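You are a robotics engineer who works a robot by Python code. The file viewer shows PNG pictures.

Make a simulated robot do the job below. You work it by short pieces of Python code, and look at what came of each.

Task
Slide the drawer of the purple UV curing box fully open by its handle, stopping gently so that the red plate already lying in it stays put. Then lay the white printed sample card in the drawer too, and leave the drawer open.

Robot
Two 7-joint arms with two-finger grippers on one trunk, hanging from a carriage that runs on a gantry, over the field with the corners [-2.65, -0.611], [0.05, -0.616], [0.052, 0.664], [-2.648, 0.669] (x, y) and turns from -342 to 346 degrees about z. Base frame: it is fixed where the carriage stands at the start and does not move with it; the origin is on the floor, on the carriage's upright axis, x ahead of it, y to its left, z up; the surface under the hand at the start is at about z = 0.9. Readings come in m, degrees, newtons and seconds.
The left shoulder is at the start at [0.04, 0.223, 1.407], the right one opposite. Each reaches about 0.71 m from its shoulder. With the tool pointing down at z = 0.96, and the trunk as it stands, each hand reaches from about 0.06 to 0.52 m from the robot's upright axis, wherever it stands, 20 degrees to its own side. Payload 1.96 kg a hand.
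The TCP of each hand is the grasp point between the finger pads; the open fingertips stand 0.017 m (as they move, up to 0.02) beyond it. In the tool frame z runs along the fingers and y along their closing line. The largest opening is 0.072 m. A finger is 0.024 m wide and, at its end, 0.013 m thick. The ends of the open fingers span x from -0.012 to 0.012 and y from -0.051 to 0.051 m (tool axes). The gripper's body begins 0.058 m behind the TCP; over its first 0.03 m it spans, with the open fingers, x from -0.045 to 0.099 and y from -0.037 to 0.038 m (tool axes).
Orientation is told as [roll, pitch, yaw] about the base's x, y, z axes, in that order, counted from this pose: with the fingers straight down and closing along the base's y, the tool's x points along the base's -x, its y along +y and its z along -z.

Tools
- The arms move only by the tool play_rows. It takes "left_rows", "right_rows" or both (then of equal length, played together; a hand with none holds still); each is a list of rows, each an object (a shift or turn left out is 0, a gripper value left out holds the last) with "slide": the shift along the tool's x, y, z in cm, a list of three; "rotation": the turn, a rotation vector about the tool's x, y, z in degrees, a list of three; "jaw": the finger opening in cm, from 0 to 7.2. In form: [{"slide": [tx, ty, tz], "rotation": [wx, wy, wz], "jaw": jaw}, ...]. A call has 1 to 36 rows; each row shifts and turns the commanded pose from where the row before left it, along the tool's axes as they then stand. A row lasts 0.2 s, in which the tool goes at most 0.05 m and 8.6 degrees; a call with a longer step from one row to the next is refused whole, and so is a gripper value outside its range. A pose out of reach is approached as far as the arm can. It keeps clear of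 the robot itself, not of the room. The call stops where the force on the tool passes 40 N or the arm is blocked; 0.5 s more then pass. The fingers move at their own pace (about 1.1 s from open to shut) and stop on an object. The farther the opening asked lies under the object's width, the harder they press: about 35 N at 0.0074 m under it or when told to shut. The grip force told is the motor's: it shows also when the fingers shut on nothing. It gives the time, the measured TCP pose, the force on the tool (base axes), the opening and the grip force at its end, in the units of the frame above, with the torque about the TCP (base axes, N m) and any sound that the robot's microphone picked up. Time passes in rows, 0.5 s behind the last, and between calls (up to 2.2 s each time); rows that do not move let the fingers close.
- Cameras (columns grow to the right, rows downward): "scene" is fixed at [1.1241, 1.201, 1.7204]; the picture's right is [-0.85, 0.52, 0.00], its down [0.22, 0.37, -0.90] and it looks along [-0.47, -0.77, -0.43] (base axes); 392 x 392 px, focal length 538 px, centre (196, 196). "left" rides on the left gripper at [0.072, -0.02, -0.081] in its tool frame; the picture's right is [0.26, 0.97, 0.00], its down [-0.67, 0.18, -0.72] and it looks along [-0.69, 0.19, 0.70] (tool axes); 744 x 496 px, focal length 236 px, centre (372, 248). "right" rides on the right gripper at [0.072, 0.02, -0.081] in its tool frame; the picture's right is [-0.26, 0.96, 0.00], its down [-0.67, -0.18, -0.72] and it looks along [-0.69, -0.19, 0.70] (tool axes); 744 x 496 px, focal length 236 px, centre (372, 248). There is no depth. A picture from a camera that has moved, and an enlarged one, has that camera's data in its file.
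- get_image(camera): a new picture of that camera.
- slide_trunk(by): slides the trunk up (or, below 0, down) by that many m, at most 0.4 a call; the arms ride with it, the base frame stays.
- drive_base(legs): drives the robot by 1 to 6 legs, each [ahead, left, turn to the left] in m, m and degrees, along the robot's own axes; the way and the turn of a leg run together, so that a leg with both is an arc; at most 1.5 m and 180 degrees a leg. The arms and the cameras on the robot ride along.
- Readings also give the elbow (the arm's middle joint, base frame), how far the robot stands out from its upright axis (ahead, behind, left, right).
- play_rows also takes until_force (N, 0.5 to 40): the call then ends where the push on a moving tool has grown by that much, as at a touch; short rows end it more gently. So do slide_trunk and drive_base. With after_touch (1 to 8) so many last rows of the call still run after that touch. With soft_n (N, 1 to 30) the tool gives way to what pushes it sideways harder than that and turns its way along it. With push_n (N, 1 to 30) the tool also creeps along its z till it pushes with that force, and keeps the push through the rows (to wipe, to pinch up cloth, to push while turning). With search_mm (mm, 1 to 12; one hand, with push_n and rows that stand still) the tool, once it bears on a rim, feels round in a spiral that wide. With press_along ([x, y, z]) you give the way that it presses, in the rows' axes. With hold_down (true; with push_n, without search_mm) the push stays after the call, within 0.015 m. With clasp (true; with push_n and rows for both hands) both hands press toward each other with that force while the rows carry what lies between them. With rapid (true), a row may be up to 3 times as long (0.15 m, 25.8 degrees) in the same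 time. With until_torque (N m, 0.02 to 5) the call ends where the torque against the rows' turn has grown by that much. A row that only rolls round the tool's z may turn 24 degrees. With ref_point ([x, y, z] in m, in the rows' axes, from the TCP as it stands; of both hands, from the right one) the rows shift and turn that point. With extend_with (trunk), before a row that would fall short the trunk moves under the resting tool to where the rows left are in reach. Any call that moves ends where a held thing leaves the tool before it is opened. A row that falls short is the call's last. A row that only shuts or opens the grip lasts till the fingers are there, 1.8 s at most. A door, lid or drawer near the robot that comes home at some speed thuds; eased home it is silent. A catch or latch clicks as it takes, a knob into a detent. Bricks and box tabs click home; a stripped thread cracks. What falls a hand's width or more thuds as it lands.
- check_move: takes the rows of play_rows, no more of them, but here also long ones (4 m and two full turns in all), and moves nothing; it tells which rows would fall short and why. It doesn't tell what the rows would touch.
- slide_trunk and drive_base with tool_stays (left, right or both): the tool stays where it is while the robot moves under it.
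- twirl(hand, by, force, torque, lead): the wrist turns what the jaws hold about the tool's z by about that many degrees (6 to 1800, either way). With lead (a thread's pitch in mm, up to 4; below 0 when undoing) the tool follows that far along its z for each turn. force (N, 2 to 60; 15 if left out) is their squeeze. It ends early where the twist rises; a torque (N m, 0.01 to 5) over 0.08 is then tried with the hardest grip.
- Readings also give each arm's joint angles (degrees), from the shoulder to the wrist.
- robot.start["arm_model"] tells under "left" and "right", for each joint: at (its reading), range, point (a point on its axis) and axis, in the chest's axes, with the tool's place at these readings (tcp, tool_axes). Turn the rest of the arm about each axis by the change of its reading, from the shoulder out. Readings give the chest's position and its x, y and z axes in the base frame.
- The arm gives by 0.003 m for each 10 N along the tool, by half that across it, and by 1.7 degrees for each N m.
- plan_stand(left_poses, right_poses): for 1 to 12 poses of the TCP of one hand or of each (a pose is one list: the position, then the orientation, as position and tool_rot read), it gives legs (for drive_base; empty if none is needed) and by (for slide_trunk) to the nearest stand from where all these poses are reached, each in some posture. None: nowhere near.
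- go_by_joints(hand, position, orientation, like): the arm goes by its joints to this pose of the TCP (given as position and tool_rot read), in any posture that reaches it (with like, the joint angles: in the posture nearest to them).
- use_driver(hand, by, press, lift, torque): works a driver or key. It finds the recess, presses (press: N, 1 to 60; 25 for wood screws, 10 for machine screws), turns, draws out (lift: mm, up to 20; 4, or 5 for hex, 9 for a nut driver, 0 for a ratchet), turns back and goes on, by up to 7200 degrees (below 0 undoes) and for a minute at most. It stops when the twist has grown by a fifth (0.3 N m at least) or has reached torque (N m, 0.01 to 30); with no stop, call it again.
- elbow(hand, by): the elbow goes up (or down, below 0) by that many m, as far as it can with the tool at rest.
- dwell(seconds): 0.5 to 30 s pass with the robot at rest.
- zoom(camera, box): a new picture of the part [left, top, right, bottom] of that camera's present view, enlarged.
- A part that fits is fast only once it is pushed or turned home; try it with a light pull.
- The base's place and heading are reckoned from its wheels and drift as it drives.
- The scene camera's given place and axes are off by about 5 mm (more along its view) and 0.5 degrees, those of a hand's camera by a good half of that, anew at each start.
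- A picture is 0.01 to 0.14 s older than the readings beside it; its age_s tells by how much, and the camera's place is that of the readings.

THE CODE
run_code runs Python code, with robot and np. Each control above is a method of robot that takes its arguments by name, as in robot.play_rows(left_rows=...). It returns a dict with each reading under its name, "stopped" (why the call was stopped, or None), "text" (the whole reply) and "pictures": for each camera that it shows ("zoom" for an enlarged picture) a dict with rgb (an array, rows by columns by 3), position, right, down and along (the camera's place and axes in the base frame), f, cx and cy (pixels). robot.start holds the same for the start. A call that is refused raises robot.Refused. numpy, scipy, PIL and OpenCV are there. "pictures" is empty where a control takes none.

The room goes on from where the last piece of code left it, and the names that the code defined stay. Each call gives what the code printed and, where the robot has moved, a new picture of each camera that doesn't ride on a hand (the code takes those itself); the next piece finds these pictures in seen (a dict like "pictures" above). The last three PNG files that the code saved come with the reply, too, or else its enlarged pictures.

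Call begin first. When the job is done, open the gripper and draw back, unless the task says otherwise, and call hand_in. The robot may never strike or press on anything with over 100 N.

Request:
begin()

```text
The code runs in /workdir/runs/start0.
time: 0.0
left_position: [0.3834, 0.281, 1.2751]
left_tool_rot: [-0.1, 0.0, 0.2]
left_contact_force: [-0.4, 1.4, -0.4]
left_ft_torque: [0.01, 0.03, -0.02]
left_width: 0.0721
left_grip_force: 0.0
left_joint angles: [152.0, -3.3, -17.4, 110.2, -14.8, -42.7, -3.8]
left_elbow: [0.1852, 0.215, 1.6245]
right_position: [0.3056, -0.3976, 1.176]
right_tool_rot: [-0.1, -0.1, -0.1]
right_contact_force: [-0.2, 0.1, 0.6]
right_ft_torque: [-0.01, 0.0, 0.03]
right_width: 0.0723
right_grip_force: 0.1
right_joint angles: [127.2, -1.5, -51.0, 116.2, -41.7, -18.9, -19.7]
right_elbow: [0.2601, -0.2366, 1.5521]
trunk travel left (down, up): [-0.73, 0.11]
robot x, y, heading: [0.0016, 0.0003, 0.2]
stands out: [0.428, 0.094, 0.333, 0.45]
chest position: [0.0004, 0.0003, 1.4072]
chest axes: [[1.0, 0.0, 0.0], [0.0, 1.0, 0.0], [0.0, 0.0, 1.0]]
at 0 s; pictures: scene
```

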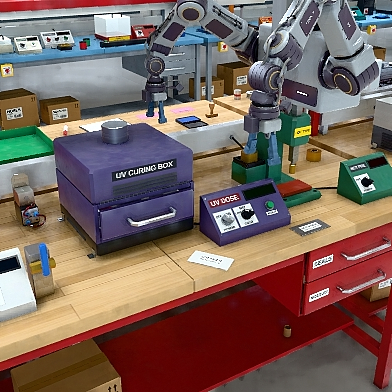

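```python
from PIL import Image
import json
print(robot.start.keys())
print(robot.start['text'])
print(robot.start['arm_model'])
def save(p,name,scale=1):
    im=Image.fromarray(p['rgb'])
    if scale!=1: im=im.resize((int(im.width*scale),int(im.height*scale)),Image.LANCZOS)
    im.save(name)
def cam(p): return {k:(np.round(v,4).tolist() if k!='rgb' else v.shape) for k,v in p.items()}
z=robot.zoom(camera='scene',box=[40,100,260,320]); Z0=z['pictures']['zoom']; save(Z0,'z0.png'); print(cam(Z0))
l=robot.get_image(camera='left'); L0=l['pictures']['left']; save(L0,'l0.png'); print(cam(L0))
r=robot.get_image(camera='right'); R0=r['pictures']['right']; save(R0,'r0.png'); print(cam(R0))
```

```text
dict_keys(['stopped', 'text', 'time', 'left_position', 'left_tool_rot', 'left_contact_force', 'left_ft_torque', 'left_width', 'left_grip_force', 'left_joint angles', 'left_elbow', 'right_position', 'right_tool_rot', 'right_contact_force', 'right_ft_torque', 'right_width', 'right_grip_force', 'right_joint angles', 'right_elbow', 'trunk travel left (down, up)', 'robot x, y, heading', 'stands out', 'chest position', 'chest axes', 'pictures', 'arm_model'])
time: 0.0
left_position: [0.3834, 0.281, 1.2751]
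left_tool_rot: [-0.1, 0.0, 0.2]
left_contact_force: [-0.4, 1.4, -0.4]
left_ft_torque: [0.01, 0.03, -0.02]
left_width: 0.0721
left_grip_force: 0.0
left_joint angles: [152.0, -3.3, -17.4, 110.2, -14.8, -42.7, -3.8]
left_elbow: [0.1852, 0.215, 1.6245]
right_position: [0.3056, -0.3976, 1.176]
right_tool_rot: [-0.1, -0.1, -0.1]
right_contact_force: [-0.2, 0.1, 0.6]
right_ft_torque: [-0.01, 0.0, 0.03]
right_width: 0.0723
right_grip_force: 0.1
right_joint angles: [127.2, -1.5, -51.0, 116.2, -41.7, -18.9, -19.7]
right_elbow: [0.2601, -0.2366, 1.5521]
trunk travel left (down, up): [-0.73, 0.11]
robot x, y, heading: [0.0016, 0.0003, 0.2]
stands out: [0.428, 0.094, 0.333, 0.45]
chest position: [0.0004, 0.0003, 1.4072]
chest axes: [[1.0, 0.0, 0.0], [0.0, 1.0, 0.0], [0.0, 0.0, 1.0]]
{'left': {'at': [151.96, -3.27, -17.36, 110.16, -14.84, -42.66, -3.82], 'range': [[-66.0, 170.0], [-23.0, 147.0], [-147.0, 147.0], [2.0, 144.0], [-84.0, 84.0], [-115.0, 115.0], [-172.0, 172.0]], 'point': [[0.04, 0.1579, 0.0], [0.04, 0.2227, 0.0], [0.0767, 0.2182, 0.0689], [0.1859, 0.2161, 0.2176], [0.3361, 0.2785, 0.0914], [0.3831, 0.2816, 0.0404], [0.3831, 0.2816, -0.0146]], 'axis': [[0.0, -1.0, 0.0], [-0.8826, 0.0, 0.4701], [-0.4694, 0.0571, -0.8811], [-0.2377, 0.9529, 0.1884], [0.7337, 0.049, 0.6777], [0.0667, -0.9978, 0.0], [-0.0001, 0.0, 1.0]], 'slides': [False, False, False, False, False, False, False], 'tcp': [0.3831, 0.2816, -0.1326], 'tool_axes': [[-1.0, 0.0, -0.0001], [0.0, 1.0, 0.0], [0.0001, 0.0, -1.0]]}, 'right': {'at': [127.15, -1.47, -51.0, 116.22, -41.74, -18.86, -19.74], 'range': [[-66.0, 170.0], [-23.0, 147.0], [-147.0, 147.0], [2.0, 144.0], [-84.0, 84.0], [-115.0, 115.0], [-172.0, 172.0]], 'point': [[0.04, -0.1579, 0.0], [0.04, -0.2227, 0.0], [0.1023, -0.2207, 0.0472], [0.2586, -0.2376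, 0.1438], [0.284, -0.3909, 0.0088], [0.3052, -0.3986, -0.0568], [0.3053, -0.3986, -0.1118]], 'axis': [[0.0, -1.0, 0.0], [0.604, 0.0, -0.797], [0.7968, 0.0257, 0.6038], [0.4565, 0.6291, -0.6292], [-0.8897, 0.3202, -0.3253], [-0.3385, -0.941, -0.0004], [0.0022, -0.0004, -1.0]], 'slides': [False, False, False, False, False, False, False], 'tcp': [0.3056, -0.3986, -0.2298], 'tool_axes': [[-1.0, 0.0008, -0.0022], [0.0008, 1.0, -0.0003], [0.0022, -0.0004, -1.0]]}}
{'position': [1.1241, 1.201, 1.7204], 'right': [-0.8531, 0.5217, 0.0], 'down': [0.2235, 0.3655, -0.9036], 'along': [-0.4714, -0.7709, -0.4284], 'f': 959.5, 'cx': 278.0, 'cy': 171.1, 'age_s': 0.058, 'rgb': (392, 392, 3)}
{'position': [0.3098, 0.2629, 1.3566], 'right': [-0.2621, 0.9651, 0.0009], 'down': [0.6737, 0.1822, 0.7163], 'along': [0.6911, 0.1883, -0.6979], 'f': 236.3, 'cx': 372.0, 'cy': 248.0, 'age_s': 0.049, 'rgb': (496, 744, 3)}
{'position': [0.2327, -0.3792, 1.2584], 'right': [0.2624, 0.965, 0.0004], 'down': [0.6724, -0.1832, 0.7171], 'along': [0.6921, -0.1879, -0.6969], 'f': 236.3, 'cx': 372.0, 'cy': 248.0, 'age_s': 0.031, 'rgb': (496, 744, 3)}
at 0 s; pictures: z0.png, l0.png, r0.png
```

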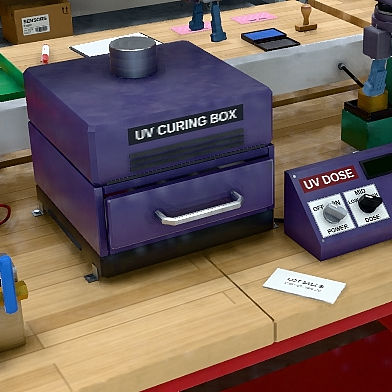

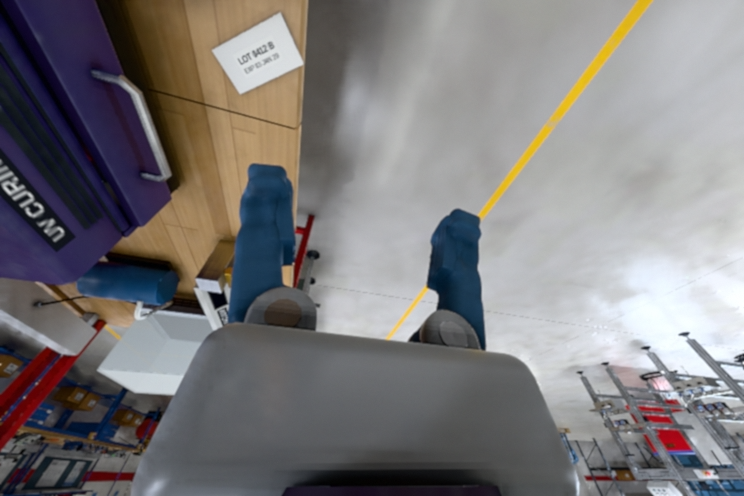

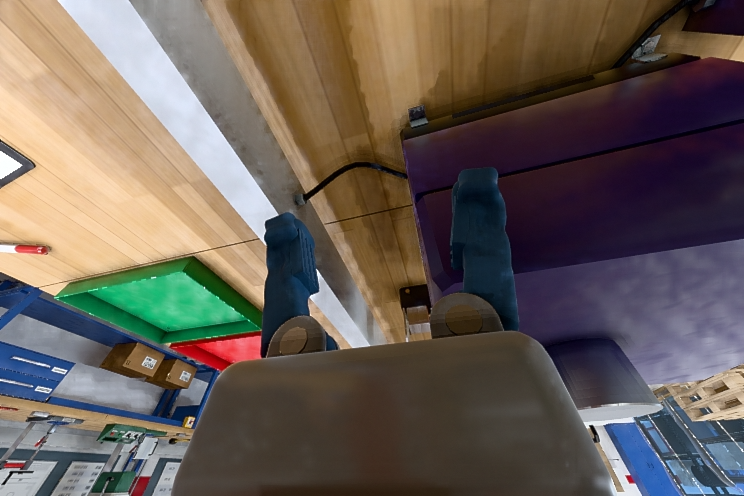

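```python
from scipy.spatial.transform import Rotation as Rot
def ray(p,u,v):
    d=np.array(p['along'])+np.array(p['right'])*(u-p['cx'])/p['f']+np.array(p['down'])*(v-p['cy'])/p['f']
    return np.array(p['position'],float),d/np.linalg.norm(d)
def onz(p,u,v,z):
    o,d=ray(p,u,v); return o+d*(z-o[2])/d[2]
def onplane(p,u,v,pt,n):
    o,d=ray(p,u,v); n=np.array(n,float); return o+d*((np.array(pt)-o)@n)/(d@n)
def tri(*obs):
    A=np.zeros((3,3));b=np.zeros(3);rs=[]
    for p,u,v in obs:
        o,d=ray(p,u,v);M=np.eye(3)-np.outer(d,d);A+=M;b+=M@o;rs.append((o,M))
    x=np.linalg.solve(A,b)
    return np.round(x,4),[round(float(np.linalg.norm(M@(x-o))),4) for o,M in rs]
def proj(p,X):
    d=np.array(X)-np.array(p['position']);z=d@np.array(p['along'])
    return np.array([p['cx']+p['f']*(d@np.array(p['right']))/z,p['cy']+p['f']*(d@np.array(p['down']))/z])
print('handle att',tri((Z0,160,214),(L0,143,175)),tri((Z0,236,196),(L0,95,73)))
print('handle bar',tri((Z0,170,221),(L0,166,175)),tri((Z0,240,203),(L0,125,81)))
for a,b in [((278,268),(212,50)),((345,284),(281,12)),((333,303),(304,64)),((263,285),(240,94))]:
    print(tri((Z0,*a),(L0,*b)),onz(Z0,*a,0.9).round(3),onz(L0,*b,0.9).round(3))
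for a in [(100,281),(274,234),(275,366),(274,322)]: print(onz(Z0,*a,0.9).round(3))
print(onz(L0,299,127,0.9),onz(L0,308,0,0.9))
z=robot.zoom(camera='left',box=[40,0,340,250]); save(z['pictures']['zoom'],'z1.png');print(cam(z['pictures']['zoom']))
z=robot.zoom(camera='scene',box=[85,175,205,265]); save(z['pictures']['zoom'],'z2.png',2);Z2=z['pictures']['zoom'];print(cam(Z2))
z=robot.zoom(camera='scene',box=[170,130,350,290]); save(z['pictures']['zoom'],'z3.png',2);Z3=z['pictures']['zoom'];print(cam(Z3))
```

```text
handle att (array([ 0.5853, -0.0372,  1.012 ]), [0.0006, 0.0006]) (array([ 0.4492, -0.0385,  1.0091]), [0.0027, 0.0027])
handle bar (array([ 0.5804, -0.0074,  1.0093]), [0.0022, 0.0022]) (array([ 0.4528, -0.0146,  1.0049]), [0.0004, 0.0004])
(array([0.4169, 0.0458, 0.9017]), [0.0008, 0.0008]) [0.416 0.042 0.9  ] [0.417 0.046 0.9  ]
(array([0.3497, 0.1435, 0.901 ]), [0.0022, 0.0022]) [0.35 0.14 0.9 ] [0.348 0.145 0.9  ]
(array([0.3982, 0.1784, 0.9015]), [0.001, 0.001]) [0.397 0.176 0.9  ] [0.398 0.179 0.9  ]
(array([0.4655, 0.0795, 0.903 ]), [0.0008, 0.0008]) [0.463 0.074 0.9  ] [0.466 0.079 0.9  ]
[ 0.681 -0.073  0.9  ]
[ 0.362 -0.059  0.9  ]
[0.557 0.265 0.9  ]
[0.502 0.172 0.9  ]
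[0.49291505 0.1758024  0.9       ] [0.32713002 0.17966419 0.9       ]
{'position': [0.3098, 0.2629, 1.3566], 'right': [-0.2621, 0.9651, 0.0009], 'down': [0.6737, 0.1822, 0.7163], 'along': [0.6911, 0.1883, -0.6979], 'f': 468.9, 'cx': 733.1, 'cy': 492.0, 'age_s': 0.049, 'rgb': (496, 744, 3)}
{'position': [1.1241, 1.201, 1.7204], 'right': [-0.8531, 0.5217, 0.0], 'down': [0.2235, 0.3655, -0.9036], 'along': [-0.4714, -0.7709, -0.4284], 'f': 1759.1, 'cx': 362.6, 'cy': 117.6, 'age_s': 0.058, 'rgb': (392, 392, 3)}
{'position': [1.1241, 1.201, 1.7204], 'right': [-0.8531, 0.5217, 0.0], 'down': [0.2235, 0.3655, -0.9036], 'along': [-0.4714, -0.7709, -0.4284], 'f': 1172.7, 'cx': 56.6, 'cy': 165.5, 'age_s': 0.058, 'rgb': (392, 392, 3)}
at 0 s; pictures: z1.png, z2.png, z3.png
```

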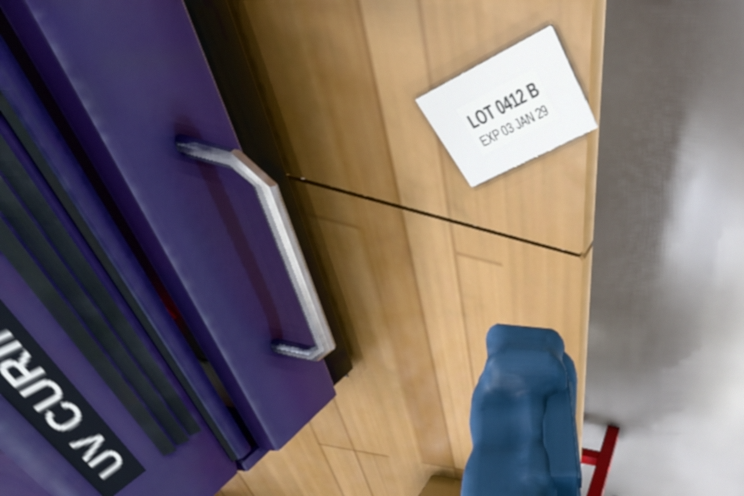

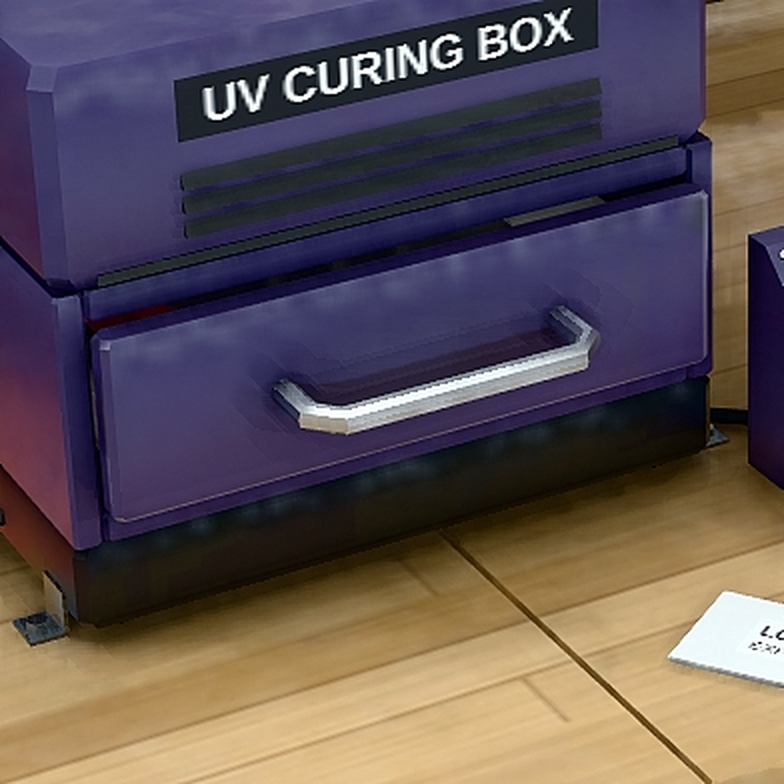

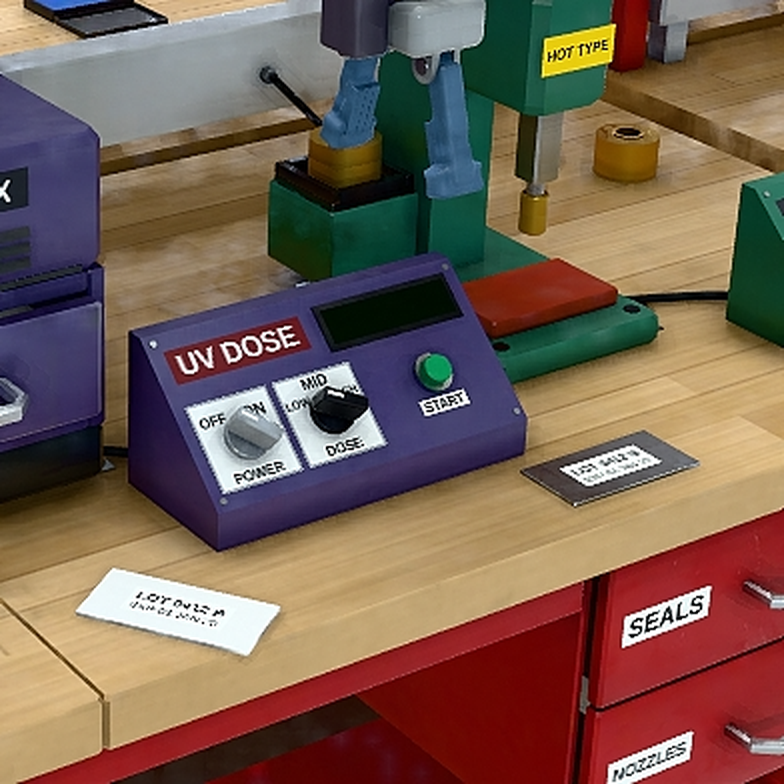

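```python
R0m=np.diag([-1.,1,-1])
def Rof(rpy): return Rot.from_euler('xyz',rpy,degrees=True).as_matrix()@R0m
def rpyof(R): return Rot.from_matrix(R@R0m.T).as_euler('xyz',degrees=True)
def Rzy(z,y):
    z=np.array(z,float);z/=np.linalg.norm(z);y=np.array(y,float);y-=z*(y@z);y/=np.linalg.norm(y);return np.c_[np.cross(y,z),y,z]
z=robot.zoom(camera='scene',box=[200,0,392,192]); save(z['pictures']['zoom'],'z1.png',2);Z4=z['pictures']['zoom']
S0=robot.start['pictures']['scene']
for zz in [1.407,1.3,1.2,1.1,1.0]: print(zz,proj(Z4,[0,0,zz])*2)
# card direction
c=np.array([[0.4169,0.0458],[0.3497,0.1435],[0.3982,0.1784],[0.4655,0.0795]])
print(c.mean(0),np.linalg.norm(c[1]-c[0]),np.linalg.norm(c[2]-c[1]),np.degrees(np.arctan2(*(c[1]-c[0])[::-1])))
for tilt in [0,20,35,50]:
  for sgn in [1,-1]:
    t=np.radians(tilt)
    R=Rzy([0,-np.cos(t),-np.sin(t)],np.array([0,-np.sin(t),np.cos(t)])*sgn)
    rp=rpyof(R).round(1).tolist()
    r=robot.plan_stand(left_poses=[[0.517,-0.01,1.008]+rp,[0.517,0.24,1.008]+rp,[0.517,0.32,1.05]+rp],right_poses=[[0.407,0.112,0.917,0,0,-55.5],[0.3,0.112,1.1,0,0,-55.5],[0.45,0.05,0.98,0,0,0]])
    print(tilt,sgn,rp,R[:,0].round(2),r['text'])
```

```text
1.407 [443.28121024 237.54801329]
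1.3 [430.40030907 383.27759221]
1.2 [418.9980169  512.27875559]
1.1 [408.16321285 634.85957586]
1.0 [397.85456006 751.48772253]
[0.407575 0.1118  ] 0.11857963568842668 0.059751652696808315 124.52096560811061
0 1 [90.0, 0.0, 180.0] [ 1.  0. -0.] legs: [[0.0511, 0.1505, 0.0], [0.0, 0.0, -15.0]]
by: -0.2
0 -1 [-90.0, 0.0, 0.0] [-1. -0.  0.] legs: [[0.0511, 0.1505, 0.0], [0.0, 0.0, -15.0]]
by: -0.2
20 1 [70.0, 0.0, 180.0] [1. 0. 0.] legs: [[0.0511, 0.1505, 0.0], [0.0, 0.0, -15.0]]
by: -0.2
20 -1 [-70.0, 0.0, 0.0] [-1.  0. -0.] legs: [[0.0511, 0.1505, 0.0], [0.0, 0.0, -15.0]]
by: -0.2
35 1 [55.0, 0.0, 180.0] [1. 0. 0.] legs: [[0.0511, 0.1505, 0.0], [0.0, 0.0, -15.0]]
by: -0.2
35 -1 [-55.0, 0.0, 0.0] [-1. -0.  0.] legs: [[0.0511, 0.1505, 0.0], [0.0, 0.0, -15.0]]
by: -0.2
50 1 [40.0, 0.0, 180.0] [1. 0. 0.] legs: [[0.0511, 0.1505, 0.0], [0.0, 0.0, -15.0]]
by: -0.2
50 -1 [-40.0, 0.0, 0.0] [-1.  0. -0.] legs: [[0.0511, 0.1505, 0.0], [0.0, 0.0, -15.0]]
by: -0.2
at 0 s; pictures: scene, z1.png
```

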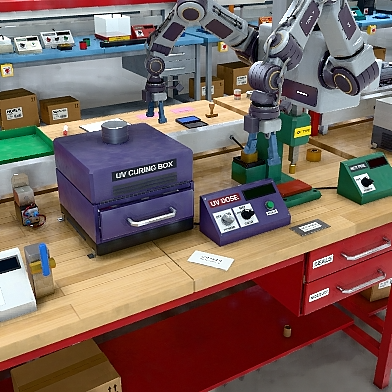

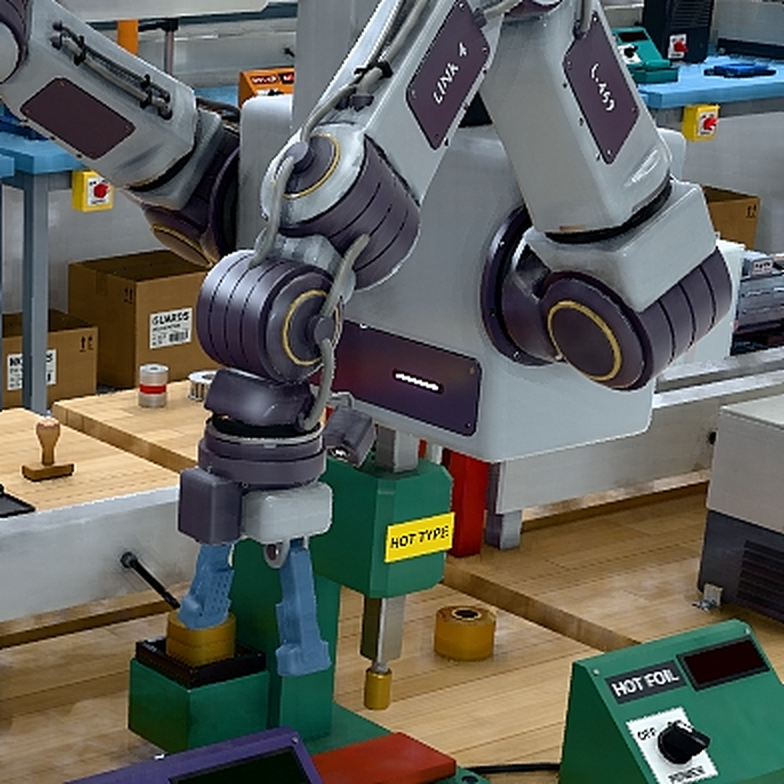

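```python
ST={'r':robot.start}
def upd(r):
    if 'left_position' in r: ST['r']=r
    return r
def pose(h):
    r=ST['r']; return np.array(r[h+'_position'],float),Rof(r[h+'_tool_rot'])
def brief(r,hs=('left','right')):
    print('t',r.get('time'),'stopped:',r.get('stopped'))
    for h in hs:
        if h+'_position' in r: print(' ',h,r[h+'_position'],r[h+'_tool_rot'],'F',r[h+'_contact_force'],'T',r[h+'_ft_torque'],'w',r[h+'_width'],'g',r[h+'_grip_force'],'q',r[h+'_joint angles'],'elb',r[h+'_elbow'])
    known=('time','left_','right_','trunk travel','robot x','stands out','chest')
    ex=[l for l in r['text'].split('\n') if not l.startswith(known)]
    if ex: print('  MSG',ex)
def mkrows(p0,Ra,p1,Rb,step=0.03,astep=6,jaw=None,n=None,ease=False):
    p0=np.array(p0,float);p1=np.array(p1,float)
    rv=Rot.from_matrix(Ra.T@Rb).as_rotvec()
    if n is None: n=max(1,int(np.ceil(max(np.linalg.norm(p1-p0)/step,np.degrees(np.linalg.norm(rv))/astep)*(1.57 if ease else 1))))
    s=np.linspace(0,1,n+1)
    if ease: s=(1-np.cos(np.pi*s))/2
    rows=[]
    for i in range(n):
        Rc=Ra@Rot.from_rotvec(rv*s[i]).as_matrix()
        row={'slide':(Rc.T@(p1-p0)*(s[i+1]-s[i])*100).round(4).tolist(),'rotation':(np.degrees(rv)*(s[i+1]-s[i])).round(4).tolist()}
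        if jaw is not None: row['jaw']=jaw
        rows.append(row)
    return rows
def move(h,p=None,R=None,d=None,step=0.03,astep=6,jaw=None,ease=False,quiet=False,**kw):
    p0,Ra=pose(h)
    if p is None: p=p0+(np.array(d) if d is not None else 0)
    if R is None: R=Ra
    R=np.array(R,float)
    if R.shape==(3,): R=Rof(R)
    rows=mkrows(p0,Ra,p,R,step,astep,jaw,ease=ease)
    for i in range(0,len(rows),36):
        r=upd(robot.play_rows(**{h+'_rows':rows[i:i+36]},**kw))
        if r['stopped']: break
    if not quiet: brief(r,(h,))
    return r
def check(h,p,R=None):
    p0,Ra=pose(h)
    if R is None: R=Ra
    R=np.array(R,float)
    if R.shape==(3,): R=Rof(R)
    rows=mkrows(p0,Ra,p,R,0.04,8)
    r=robot.check_move(**{h+'_rows':rows[:36]}); print('check',h,len(rows),r['text']); return r
def snap(c,name=None,scale=1):
    r=robot.get_image(camera=c); p=r['pictures'][c]
    if name: save(p,name,scale)
    return p
def zm(c,box,name=None,scale=1):
    r=robot.zoom(camera=c,box=[int(b) for b in box]); p=r['pictures']['zoom']
    if name: save(p,name,scale)
    return p
for nm,a in dict(console_fl=(219,549),console_fr=(526,456),console_bl=(130,482),press_front=(660,340),press_l=(505,380)).items(): print(nm,onz(Z3,a[0]/2,a[1]/2,0.9).round(3))
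r=upd(robot.slide_trunk(by=0.08)); brief(r)
check('right',[0.34,-0.22,1.36])
```

```text
console_fl [0.341 0.059 0.9  ]
console_fr [0.075 0.065 0.9  ]
console_bl [ 0.343 -0.053  0.9  ]
press_front [-0.148 -0.03   0.9  ]
press_l [ 0.007 -0.039  0.9  ]
t 1.1 stopped: the arm was blocked (right forearm on something outside, right, 1.53 m up); the commanded pose is now the measured one
  left [0.3844, 0.2824, 1.2951] [-0.1, 0.0, 0.2] F [0.0, 0.6, 0.0] T [0.01, -0.01, 0.0] w 0.0721 g 0.0 q [152.3, -3.3, -17.5, 109.9, -15.0, -43.3, -3.7] elb [0.1878, 0.2144, 1.6425]
  right [0.3047, -0.3974, 1.1958] [0.2, 0.2, 0.0] F [-0.1, 0.0, 0.1] T [0.01, 0.0, 0.0] w 0.0723 g 0.1 q [127.4, -1.7, -51.1, 116.5, -41.8, -19.4, -19.8] elb [0.2585, -0.2365, 1.5669]
  MSG ['the right forearm leant on something, up to 23 N', 'stops so far: 1', 'stopped: the arm was blocked (right forearm on something outside, right, 1.53 m up); the commanded pose is now the measured one']
check right 7 every row is in reach
at 1 s; pictures: scene
```

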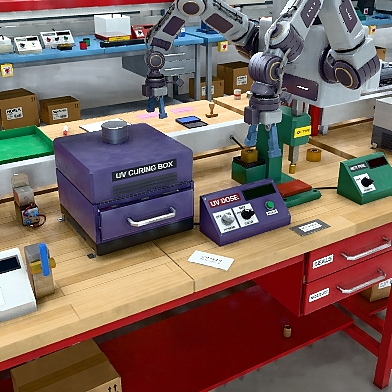

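```python
r=upd(robot.slide_trunk(by=-0.025)); brief(r)
Z5=zm('scene',[110,0,260,150],'z1.png',2)
print(proj(Z5,[0.27,-0.33,1.53])*2)
R1=snap('right','r1.png')
```

```text
t 2.1 stopped: None
  left [0.3839, 0.2816, 1.2704] [-0.1, 0.0, 0.2] F [-0.4, 0.3, -0.7] T [0.02, 0.01, -0.03] w 0.0721 g 0.0 q [152.0, -3.2, -17.2, 110.0, -14.7, -42.7, -3.8] elb [0.1852, 0.2167, 1.6189]
  right [0.3041, -0.3971, 1.1718] [0.2, 0.2, 0.0] F [0.2, -0.1, -0.6] T [0.01, 0.0, 0.02] w 0.0723 g 0.1 q [126.9, -1.5, -51.0, 116.4, -41.8, -18.8, -19.8] elb [0.2587, -0.2391, 1.5444]
  MSG ['the right forearm leant on something, up to 8 N', 'stops so far: 1']
[330.87633865  46.26865862]
at 2 s; pictures: scene, z1.png, r1.png
```

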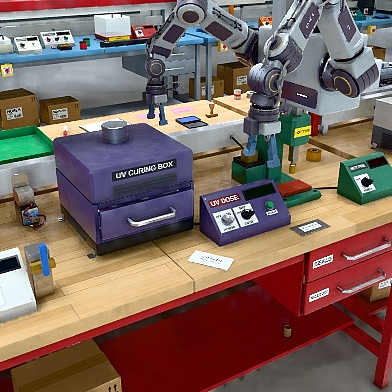

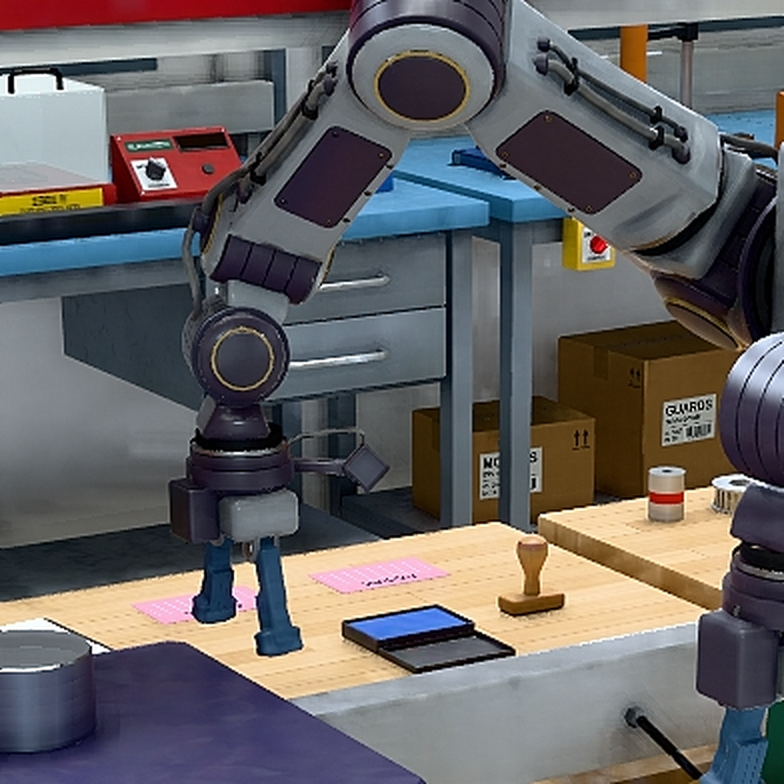

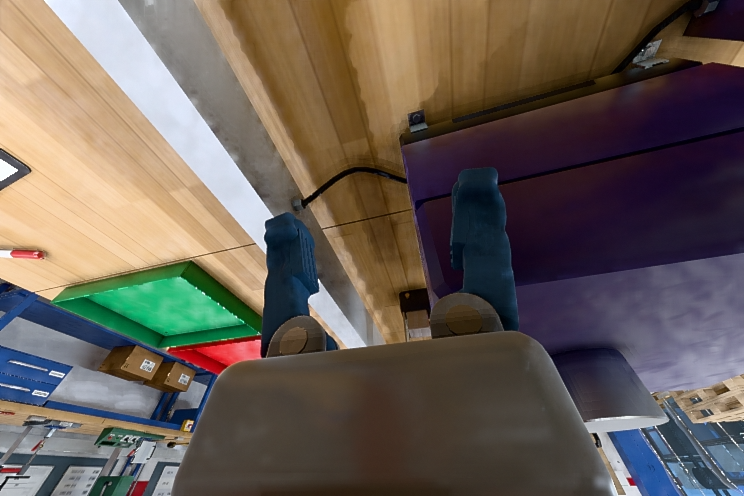

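```python
check('left',[0.384,0.28,1.25],[-80,0,0])
r=move('left',[0.384,0.28,1.25],[-80,0,0],astep=5)
L1=snap('left','l1.png',1.5)
```

```text
check left 10 every row is in reach
t 5.8 stopped: None
  left [0.3831, 0.2799, 1.2479] [-79.8, 0.1, -0.6] F [-0.9, 0.1, -0.3] T [0.01, -0.02, 0.0] w 0.0721 g 0.1 q [102.0, 67.4, 36.2, 80.5, -43.7, -75.8, 4.7] elb [0.1553, 0.4548, 1.405]
  MSG ["left joints allow a turn about the tool's z of: [200.0, -250.0]", 'stops so far: 1']
at 6 s; pictures: scene, l1.png
```

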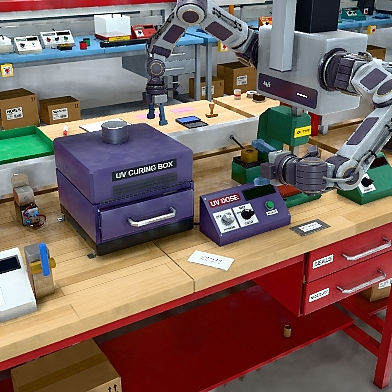

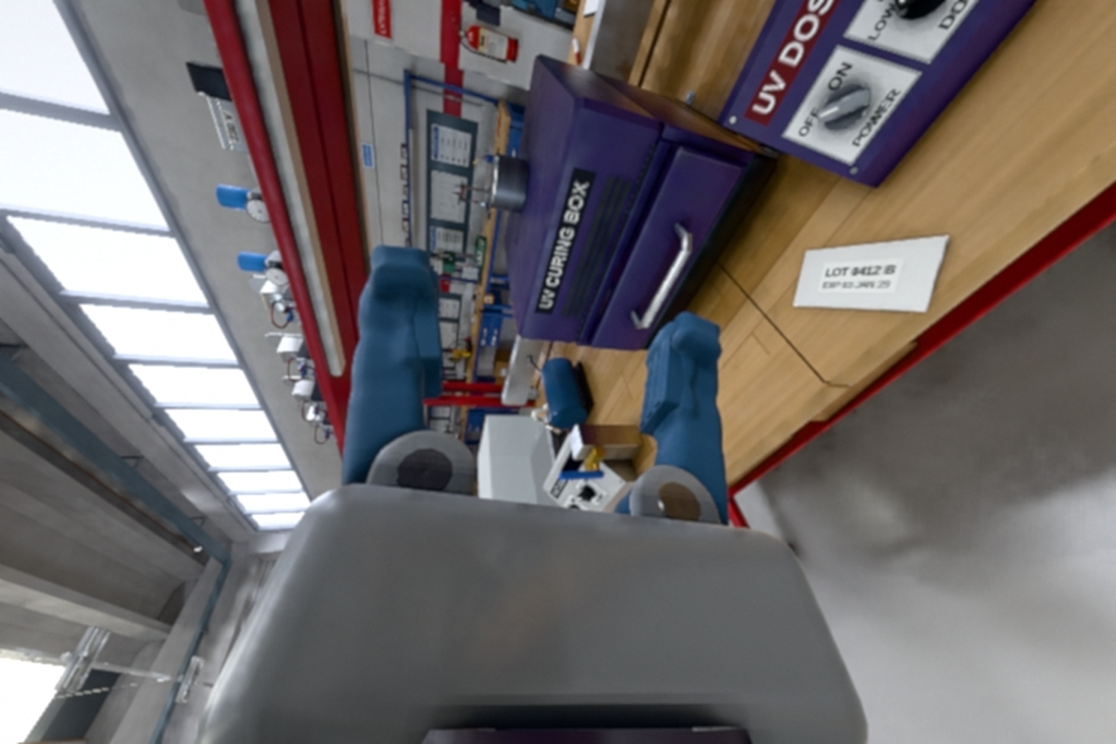

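```python
def yz(obs):
    A=[];b=[]
    for p,u,v in obs:
        o,d=ray(p,u,v); n=np.array([-d[2],d[1]]);n/=np.linalg.norm(n);A.append(n);b.append(n@o[1:])
    return np.linalg.lstsq(np.array(A),np.array(b),rcond=None)[0].round(3)
for nm,u in [('red top',205),('red low',238),('white low',268),('red2',310),('red3',345)]:
    print(nm,[yz([(L1,u/1.5,0),(Z5,50,v/2)]) for v in (0,27,50)])
Z6=zm('scene',[0,0,160,80],'z1.png',2)
print(tri((L1,(540)/1.5,55/1.5),(Z0,183,42)),tri((L1,490/1.5,180/1.5),(Z0,140,52)))
Z7=zm('left',[480,120,680,250],'z2.png',1.5)
```

```text
red top [array([-0.301,  1.566]), array([-0.275,  1.555]), array([-0.254,  1.546])]
red low [array([-0.371,  1.559]), array([-0.341,  1.548]), array([-0.316,  1.538])]
white low [array([-0.45 ,  1.551]), array([-0.416,  1.539]), array([-0.387,  1.53 ])]
red2 [array([-0.6  ,  1.535]), array([-0.555,  1.524]), array([-0.519,  1.514])]
red3 [array([-0.78 ,  1.517]), array([-0.722,  1.505]), array([-0.675,  1.495])]
(array([ 0.3619, -0.3921,  1.1603]), [0.0006, 0.0006]) (array([ 0.5144, -0.2372,  1.2194]), [0.0093, 0.0093])
at 6 s; pictures: z1.png, z2.png
```

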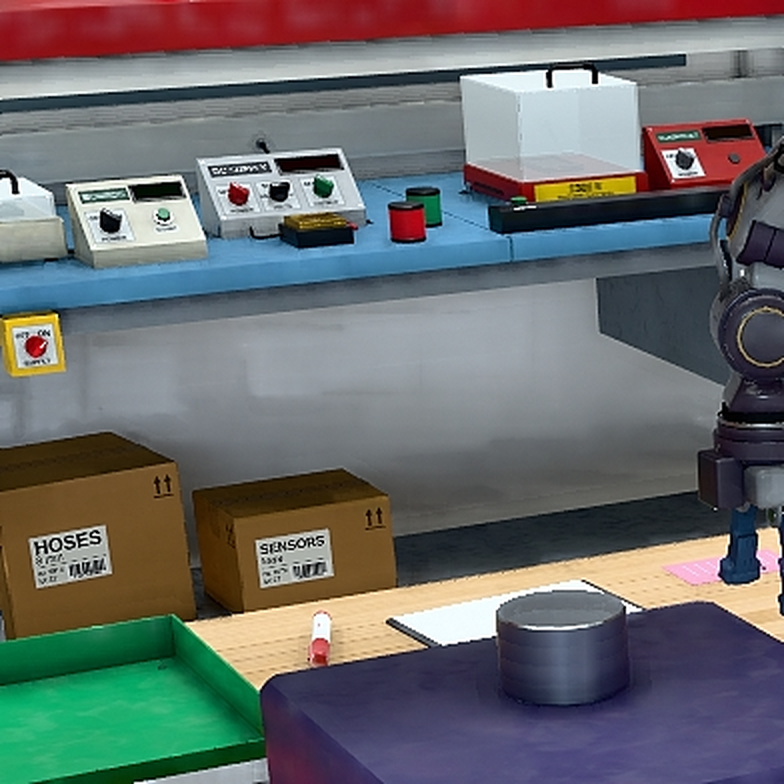

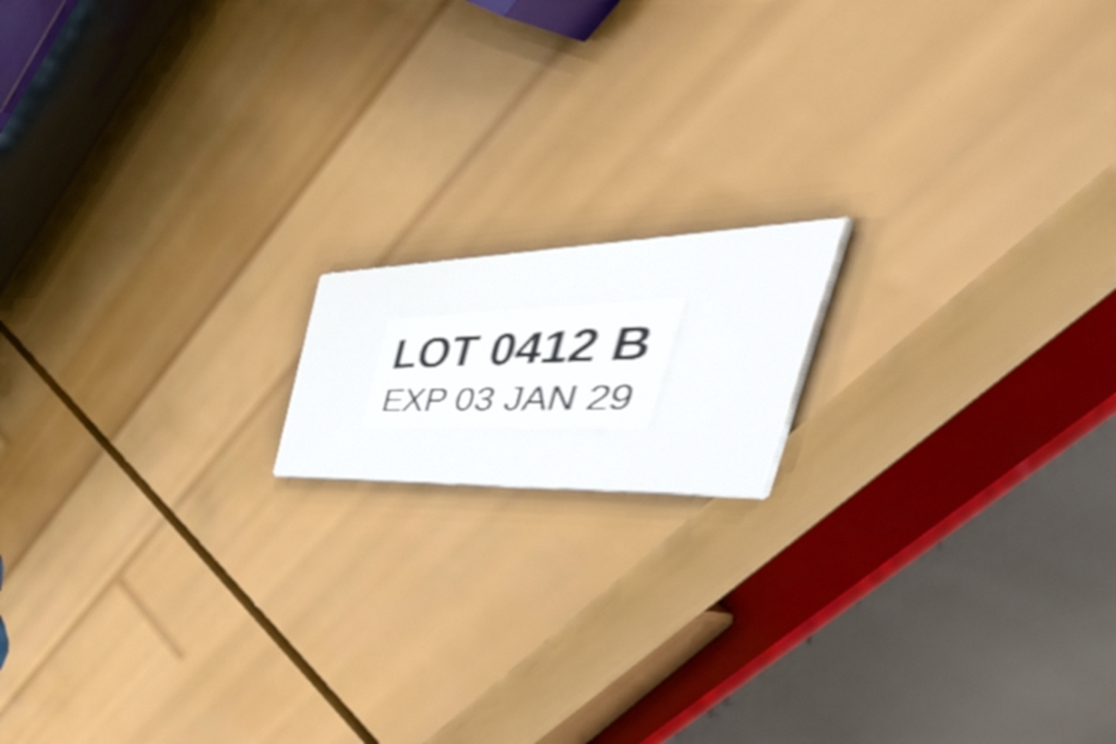

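```python
r=upd(robot.drive_base(legs=[[0,0.12,0]],until_force=8)); brief(r); print(r['robot x, y, heading'],r['chest position'])
if not r['stopped']:
    R1=snap('right','r1.png')
```

```text
t 8.7 stopped: None
  left [0.3839, 0.3994, 1.2467] [-79.8, 0.1, -0.5] F [-0.5, 0.1, -0.1] T [-0.02, 0.02, 0.04] w 0.0721 g 0.0 q [102.1, 67.5, 36.1, 80.5, -43.7, -75.7, 4.7] elb [0.155, 0.5751, 1.4033]
  right [0.3054, -0.2777, 1.1706] [0.2, 0.2, 0.0] F [-0.5, 0.0, -0.1] T [-0.01, 0.0, 0.0] w 0.0723 g 0.1 q [126.9, -1.5, -50.9, 116.3, -41.8, -18.8, -19.7] elb [0.2607, -0.1172, 1.5429]
  MSG ['stops so far: 1']
[-0.0042, 0.1174, 0.1] [0.0004, 0.1183, 1.4022]
at 9 s; pictures: scene, r1.png
```

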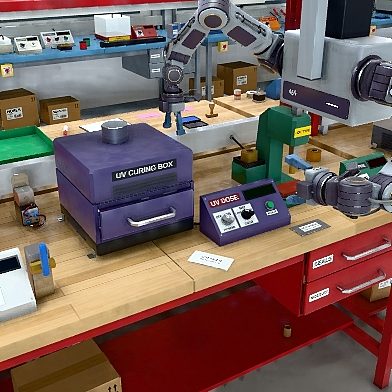

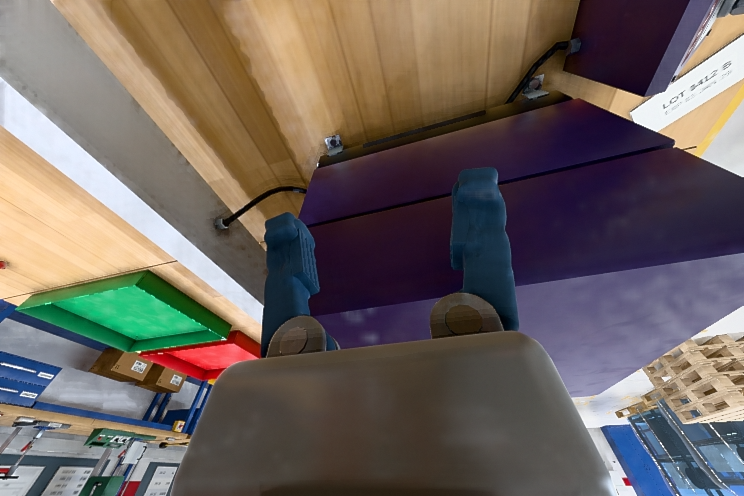

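```python
r=upd(robot.drive_base(legs=[[0,0.28,0]])); brief(r); print(r['robot x, y, heading'],r['chest position'])
AM=robot.start['arm_model']
def fk(h,q):
    m=AM[h];T=np.eye(4);pts=[]
    for i in range(7):
        a=np.array(m['axis'][i]);a=a/np.linalg.norm(a);p=np.array(m['point'][i])
        pts.append(T[:3,:3]@p+T[:3,3])
        Ri=Rot.from_rotvec(a*np.radians(q[i]-m['at'][i])).as_matrix()
        Ti=np.eye(4);Ti[:3,:3]=Ri;Ti[:3,3]=p-Ri@p;T=T@Ti
    return T[:3,:3]@np.array(m['tcp'])+T[:3,3],T[:3,:3]@np.array(m['tool_axes']).T,np.array(pts)
from scipy.optimize import least_squares
def ik(h,p,R,st,q0):
    Rc=Rot.from_euler('z',st[3],degrees=True).as_matrix();c=np.array(st[:3])
    pl=Rc.T@(np.array(p)-c);Rl=Rc.T@R
    rg=np.array(AM[h]['range']);mid=rg.mean(1);hw=(rg[:,1]-rg[:,0])/2
    def f(q):
        a,b,_=fk(h,q)
        return np.r_[(a-pl)*100,Rot.from_matrix(b.T@Rl).as_rotvec()*30,0.05*((q-mid)/hw)**3]
    s=least_squares(f,np.clip(q0,rg[:,0]+1,rg[:,1]-1),bounds=(rg[:,0],rg[:,1]))
    q=s.x;_,_,pts=fk(h,q)
    return q.round(0),round(float(np.linalg.norm(s.fun[:6])),3),round(float(np.min(np.minimum(q-rg[:,0],rg[:,1]-q))),0),(pts@Rc.T+c)[3].round(2)
print(fk('left',r['left_joint angles'])[0]+r['chest position'])
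for st in [(0.045,0.40,1.28,-25),(0.045,0.33,1.25,-15),(0.045,0.33,1.25,-30),(0.045,0.28,1.28,-5)]:
    print(st)
    for p in [(0.517,-0.01,1.008),(0.517,0.12,1.008),(0.517,0.25,1.008),(0.517,0.32,1.04)]:
        print('  L',p,*ik('left',p,Rof([-60,0,0]),st,r['left_joint angles']))
    for p,y in [((0.407,0.112,0.917),-55.5),((0.25,0.15,1.1),-20),((0.5,0.08,0.98),0),((0.5,0.08,0.98),-90),((0.45,0.08,1.15),0)]:
        print('  R',p,y,*ik('right',p,Rof([0,0,y]),st,r['right_joint angles']))
```

```text
t 10.8 stopped: None
  left [0.3831, 0.6826, 1.2463] [-79.8, 0.1, -0.3] F [-0.5, -0.5, -0.4] T [0.0, 0.02, 0.0] w 0.0721 g 0.0 q [102.1, 67.4, 36.1, 80.5, -43.7, -75.7, 4.7] elb [0.1574, 0.8574, 1.4009]
  right [0.3035, 0.0032, 1.1701] [0.2, 0.2, 0.1] F [0.9, 0.3, -0.1] T [0.0, -0.02, 0.04] w 0.0723 g 0.0 q [126.9, -1.5, -50.9, 116.3, -41.8, -18.9, -19.7] elb [0.2579, 0.1622, 1.5433]
  MSG ['stops so far: 1']
[-0.0012, 0.3968, -0.1] [0.0007, 0.4002, 1.4016]
[0.38421696 0.68033705 1.24762006]
(0.045, 0.4, 1.28, -25)
  L (0.517, -0.01, 1.008) [ 73. -22.  56.  12.   0. -27.  10.] 5.145 1.0 [0.32 0.39 1.2 ]
  L (0.517, 0.12, 1.008) [ 78.   9.  68.  54.   4. -16.  -5.] 0.0 32.0 [0.41 0.49 1.22]
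  L (0.517, 0.25, 1.008) [ 89.  34.  50.  85. -10. -12.  -4.] 0.0 57.0 [0.44 0.6  1.26]
  L (0.517, 0.32, 1.04) [ 96.  50.  51.  98.  -3. -16. -11.] 0.0 46.0 [0.42 0.68 1.28]
  R (0.407, 0.112, 0.917) -55.5 [ 93.   2.  43.  64.  47. -22.  10.] 0.0 25.0 [0.23 0.08 1.27]
  R (0.25, 0.15, 1.1) -20 [135.  26.  53. 131.  54. -21.   4.] 0.0 13.0 [0.11 0.02 1.44]
  R (0.5, 0.08, 0.98) 0 [ 82. -14.  -2.  12.  -0. -70. -11.] 0.1 9.0 [0.24 0.13 1.22]
  R (0.5, 0.08, 0.98) -90 [ 82. -14.  -2.  12.  -0. -70.  79.] 0.099 9.0 [0.24 0.13 1.22]
  R (0.45, 0.08, 1.15) 0 [125.  -5.  28.  60.  43. -60. -43.] 0.0 18.0 [0.21 0.12 1.41]
(0.045, 0.33, 1.25, -15)
  L (0.517, -0.01, 1.008) [ 77. -23.  57.  17.   1. -32.   8.] 2.864 0.0 [0.32 0.36 1.18]
  L (0.517, 0.12, 1.008) [ 83.  10.  68.  62.   7. -20.  -7.] 0.0 33.0 [0.4  0.49 1.21]
  L (0.517, 0.25, 1.008) [ 93.  33.  52.  86.  -6. -21.  -6.] 0.0 56.0 [0.4  0.59 1.25]
  L (0.517, 0.32, 1.04) [ 99.  48.  54.  95.   3. -27. -13.] 0.0 49.0 [0.37 0.66 1.26]
  R (0.407, 0.112, 0.917) -55.5 [103.   9.  43.  87.  45. -15.  29.] 0.0 32.0 [0.27 0.02 1.29]
  R (0.25, 0.15, 1.1) -20 [138.  27.  65. 141.  57. -26.  27.] 0.0 3.0 [ 0.17 -0.03  1.42]
  R (0.5, 0.08, 0.98) 0 [105.  -3.  32.  55.  43. -43. -36.] 0.0 20.0 [0.28 0.07 1.29]
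  R (0.5, 0.08, 0.98) -90 [105.  -3.  32.  55.  43. -43.  54.] 0.0 20.0 [0.28 0.07 1.29]
  R (0.45, 0.08, 1.15) 0 [136.   5.  36.  79.  49. -53. -33.] 0.0 28.0 [0.22 0.05 1.42]
(0.045, 0.33, 1.25, -30)
  L (0.517, -0.01, 1.008) [ 81.   5.  69.  47.   7. -17.  -0.] 0.0 28.0 [0.41 0.37 1.2 ]
  L (0.517, 0.12, 1.008) [93. 32. 53. 85. -6. -8.  1.] 0.0 55.0 [0.45 0.49 1.24]
  L (0.517, 0.25, 1.008) [ 95.  59.  51. 103.  -1. -14. -14.] 0.0 41.0 [0.43 0.61 1.25]
  L (0.517, 0.32, 1.04) [130.  50.  -2. 109. -33. -19.  -2.] 0.0 35.0 [0.42 0.6  1.34]
  R (0.407, 0.112, 0.917) -55.5 [ 95. -12.  49.  61.  54. -23.  14.] 0.0 11.0 [0.22 0.05 1.25]
  R (0.25, 0.15, 1.1) -20 [135.  12.  68. 126.  54. -28.  15.] 0.0 18.0 [ 0.12 -0.    1.43]
  R (0.5, 0.08, 0.98) 0 [ 82. -23.  -8.   5. -20. -76.  14.] 0.887 0.0 [0.22 0.08 1.19]
  R (0.5, 0.08, 0.98) -90 [ 98. -23.  10.  35.  10. -61.  75.] 2.145 0.0 [0.23 0.09 1.26]
  R (0.45, 0.08, 1.15) 0 [130. -18.  28.  57.  31. -68. -28.] 0.0 5.0 [0.19 0.1  1.39]
(0.045, 0.28, 1.28, -5)
  L (0.517, -0.01, 1.008) [ 74. -23.  62.  25.   4. -31.  -4.] 4.112 0.0 [0.31 0.36 1.2 ]
  L (0.517, 0.12, 1.008) [ 77.   1.  69.  50.   9. -30. -15.] 0.0 24.0 [0.35 0.46 1.21]
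  L (0.517, 0.25, 1.008) [ 86.  24.  56.  73.  -4. -32. -12.] 0.0 47.0 [0.36 0.56 1.25]
  L (0.517, 0.32, 1.04) [ 94.  36.  50.  81.  -6. -37. -12.] 0.0 59.0 [0.34 0.61 1.28]
  R (0.407, 0.112, 0.917) -55.5 [100.  13.  42.  94.  43.  -7.  40.] 0.0 36.0 [ 0.32 -0.01  1.3 ]
  R (0.25, 0.15, 1.1) -20 [170. -16.  26. 144. -11. -20.  48.] 0.886 0.0 [0.14 0.13 1.52]
  R (0.5, 0.08, 0.98) 0 [106.   8.  36.  71.  43. -30. -26.] 0.0 31.0 [0.32 0.01 1.33]
  R (0.5, 0.08, 0.98) -90 [105.   8.  36.  71.  44. -30.  63.] 0.0 31.0 [0.32 0.01 1.33]
  R (0.45, 0.08, 1.15) 0 [137.  15.  38.  95.  50. -42. -20.] 0.0 33.0 [ 0.25 -0.01  1.45]
at 11 s; pictures: scene
```

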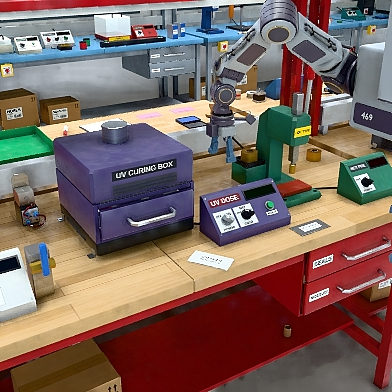

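```python
check('right',[0.35,0.29,1.24],[0,0,-20])
r=move('right',[0.35,0.29,1.24],[0,0,-20],step=0.025)
if not r['stopped']:
    r=upd(robot.drive_base(legs=[[0.044,-0.055,0],[0,0,-27]])); brief(r); print(r['robot x, y, heading'],r['chest position'],r['stands out'])
R2=snap('right','r1.png',1.5)
```

```text
check right 8 every row is in reach
t 13.7 stopped: None
  right [0.351, 0.2911, 1.2397] [0.1, -0.3, -20.1] F [-0.2, -0.7, 0.4] T [-0.03, 0.0, 0.02] w 0.0723 g 0.0 q [153.6, -10.2, 16.7, 115.9, -1.5, -35.6, 40.6] elb [0.1773, 0.2327, 1.6155]
  MSG ["right joints allow a turn about the tool's z of: [140.0, -40.0]", 'stops so far: 1']
t 16.2 stopped: None
  left [0.5123, 0.4198, 1.2472] [-79.8, 0.1, -27.5] F [0.2, 0.3, 0.1] T [0.01, 0.04, -0.01] w 0.0721 g 0.2 q [101.9, 67.4, 36.2, 80.4, -43.7, -75.7, 4.7] elb [0.3916, 0.6804, 1.404]
  right [0.3076, 0.0872, 1.241] [0.1, -0.3, -47.0] F [0.3, -0.3, 0.7] T [0.02, -0.04, 0.0] w 0.0723 g 0.1 q [153.6, -10.1, 16.7, 116.0, -1.6, -35.5, 40.5] elb [0.1257, 0.1136, 1.6217]
  MSG ['stops so far: 1']
[0.0424, 0.3449, -27.0] [0.0447, 0.345, 1.4025] [0.429, 0.094, 0.522, 0.282]
at 16 s; pictures: scene, r1.png
```

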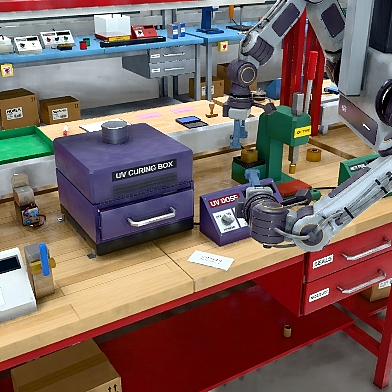

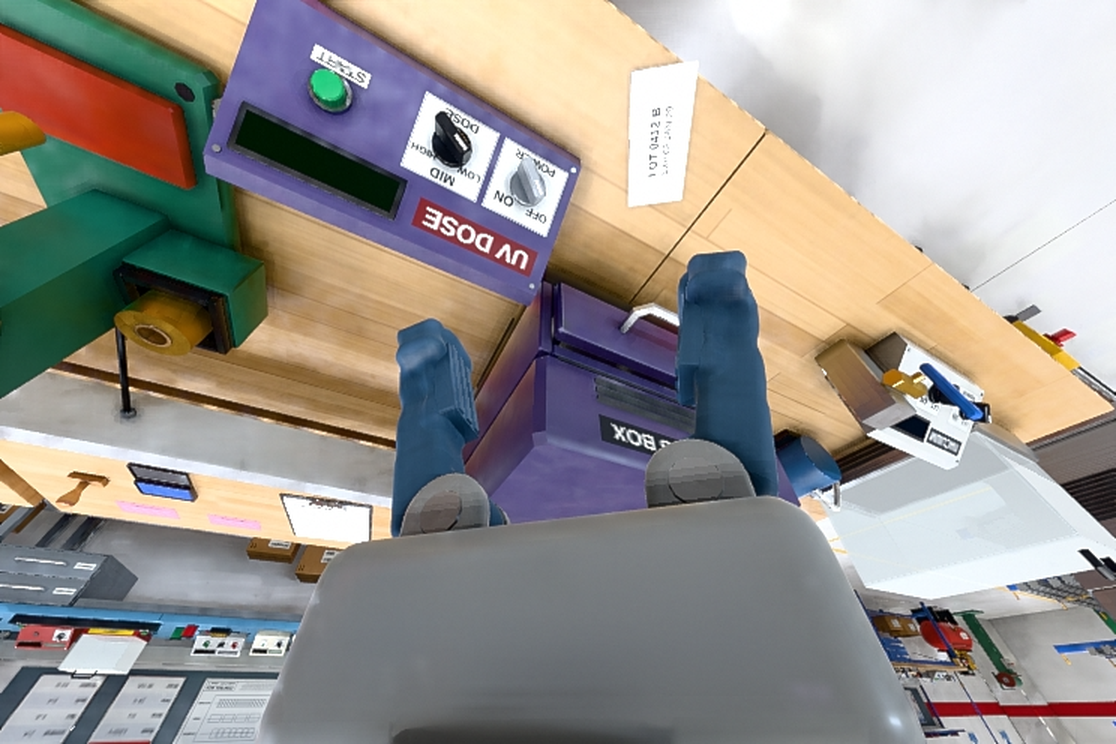

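```python
r=move('right',[0.39,0.13,1.22],[0,0,-55.5],step=0.025)
r=upd(robot.slide_trunk(by=-0.14)); brief(r); print(r['chest position'])
R3=snap('right','r1.png',1.5)
cz=np.c_[c,np.full(4,0.902)]
print([proj(R3,x).round(1) for x in cz])
```

```text
t 17.5 stopped: None
  right [0.3905, 0.1304, 1.2203] [-0.1, 0.2, -55.9] F [0.0, -0.7, -0.3] T [-0.01, -0.01, -0.01] w 0.0723 g 0.0 q [138.0, -15.9, 24.3, 91.4, 7.1, -44.5, 52.3] elb [0.179, 0.1161, 1.5685]
  MSG ["right joints allow a turn about the tool's z of: [160.0, -40.0]", 'stops so far: 1']
t 19.7 stopped: None
  left [0.5124, 0.4206, 1.1082] [-79.8, 0.1, -27.5] F [0.8, 0.1, -0.8] T [-0.03, 0.02, -0.02] w 0.0721 g 0.0 q [102.3, 67.4, 35.9, 80.5, -43.9, -75.7, 4.9] elb [0.3912, 0.6811, 1.2639]
  right [0.3902, 0.1301, 1.0808] [0.0, 0.1, -55.9] F [-0.1, 0.5, 0.2] T [-0.03, 0.02, 0.01] w 0.0723 g 0.0 q [137.8, -15.1, 25.5, 91.5, 9.0, -44.2, 51.3] elb [0.1809, 0.1136, 1.4316]
  MSG ['stops so far: 1']
[0.044, 0.3436, 1.2616]
[array([370.4, 191.4]), array([335.4,  83.2]), array([399.1,  59.5]), array([417.2, 179.9])]
at 20 s; pictures: scene, r1.png
```

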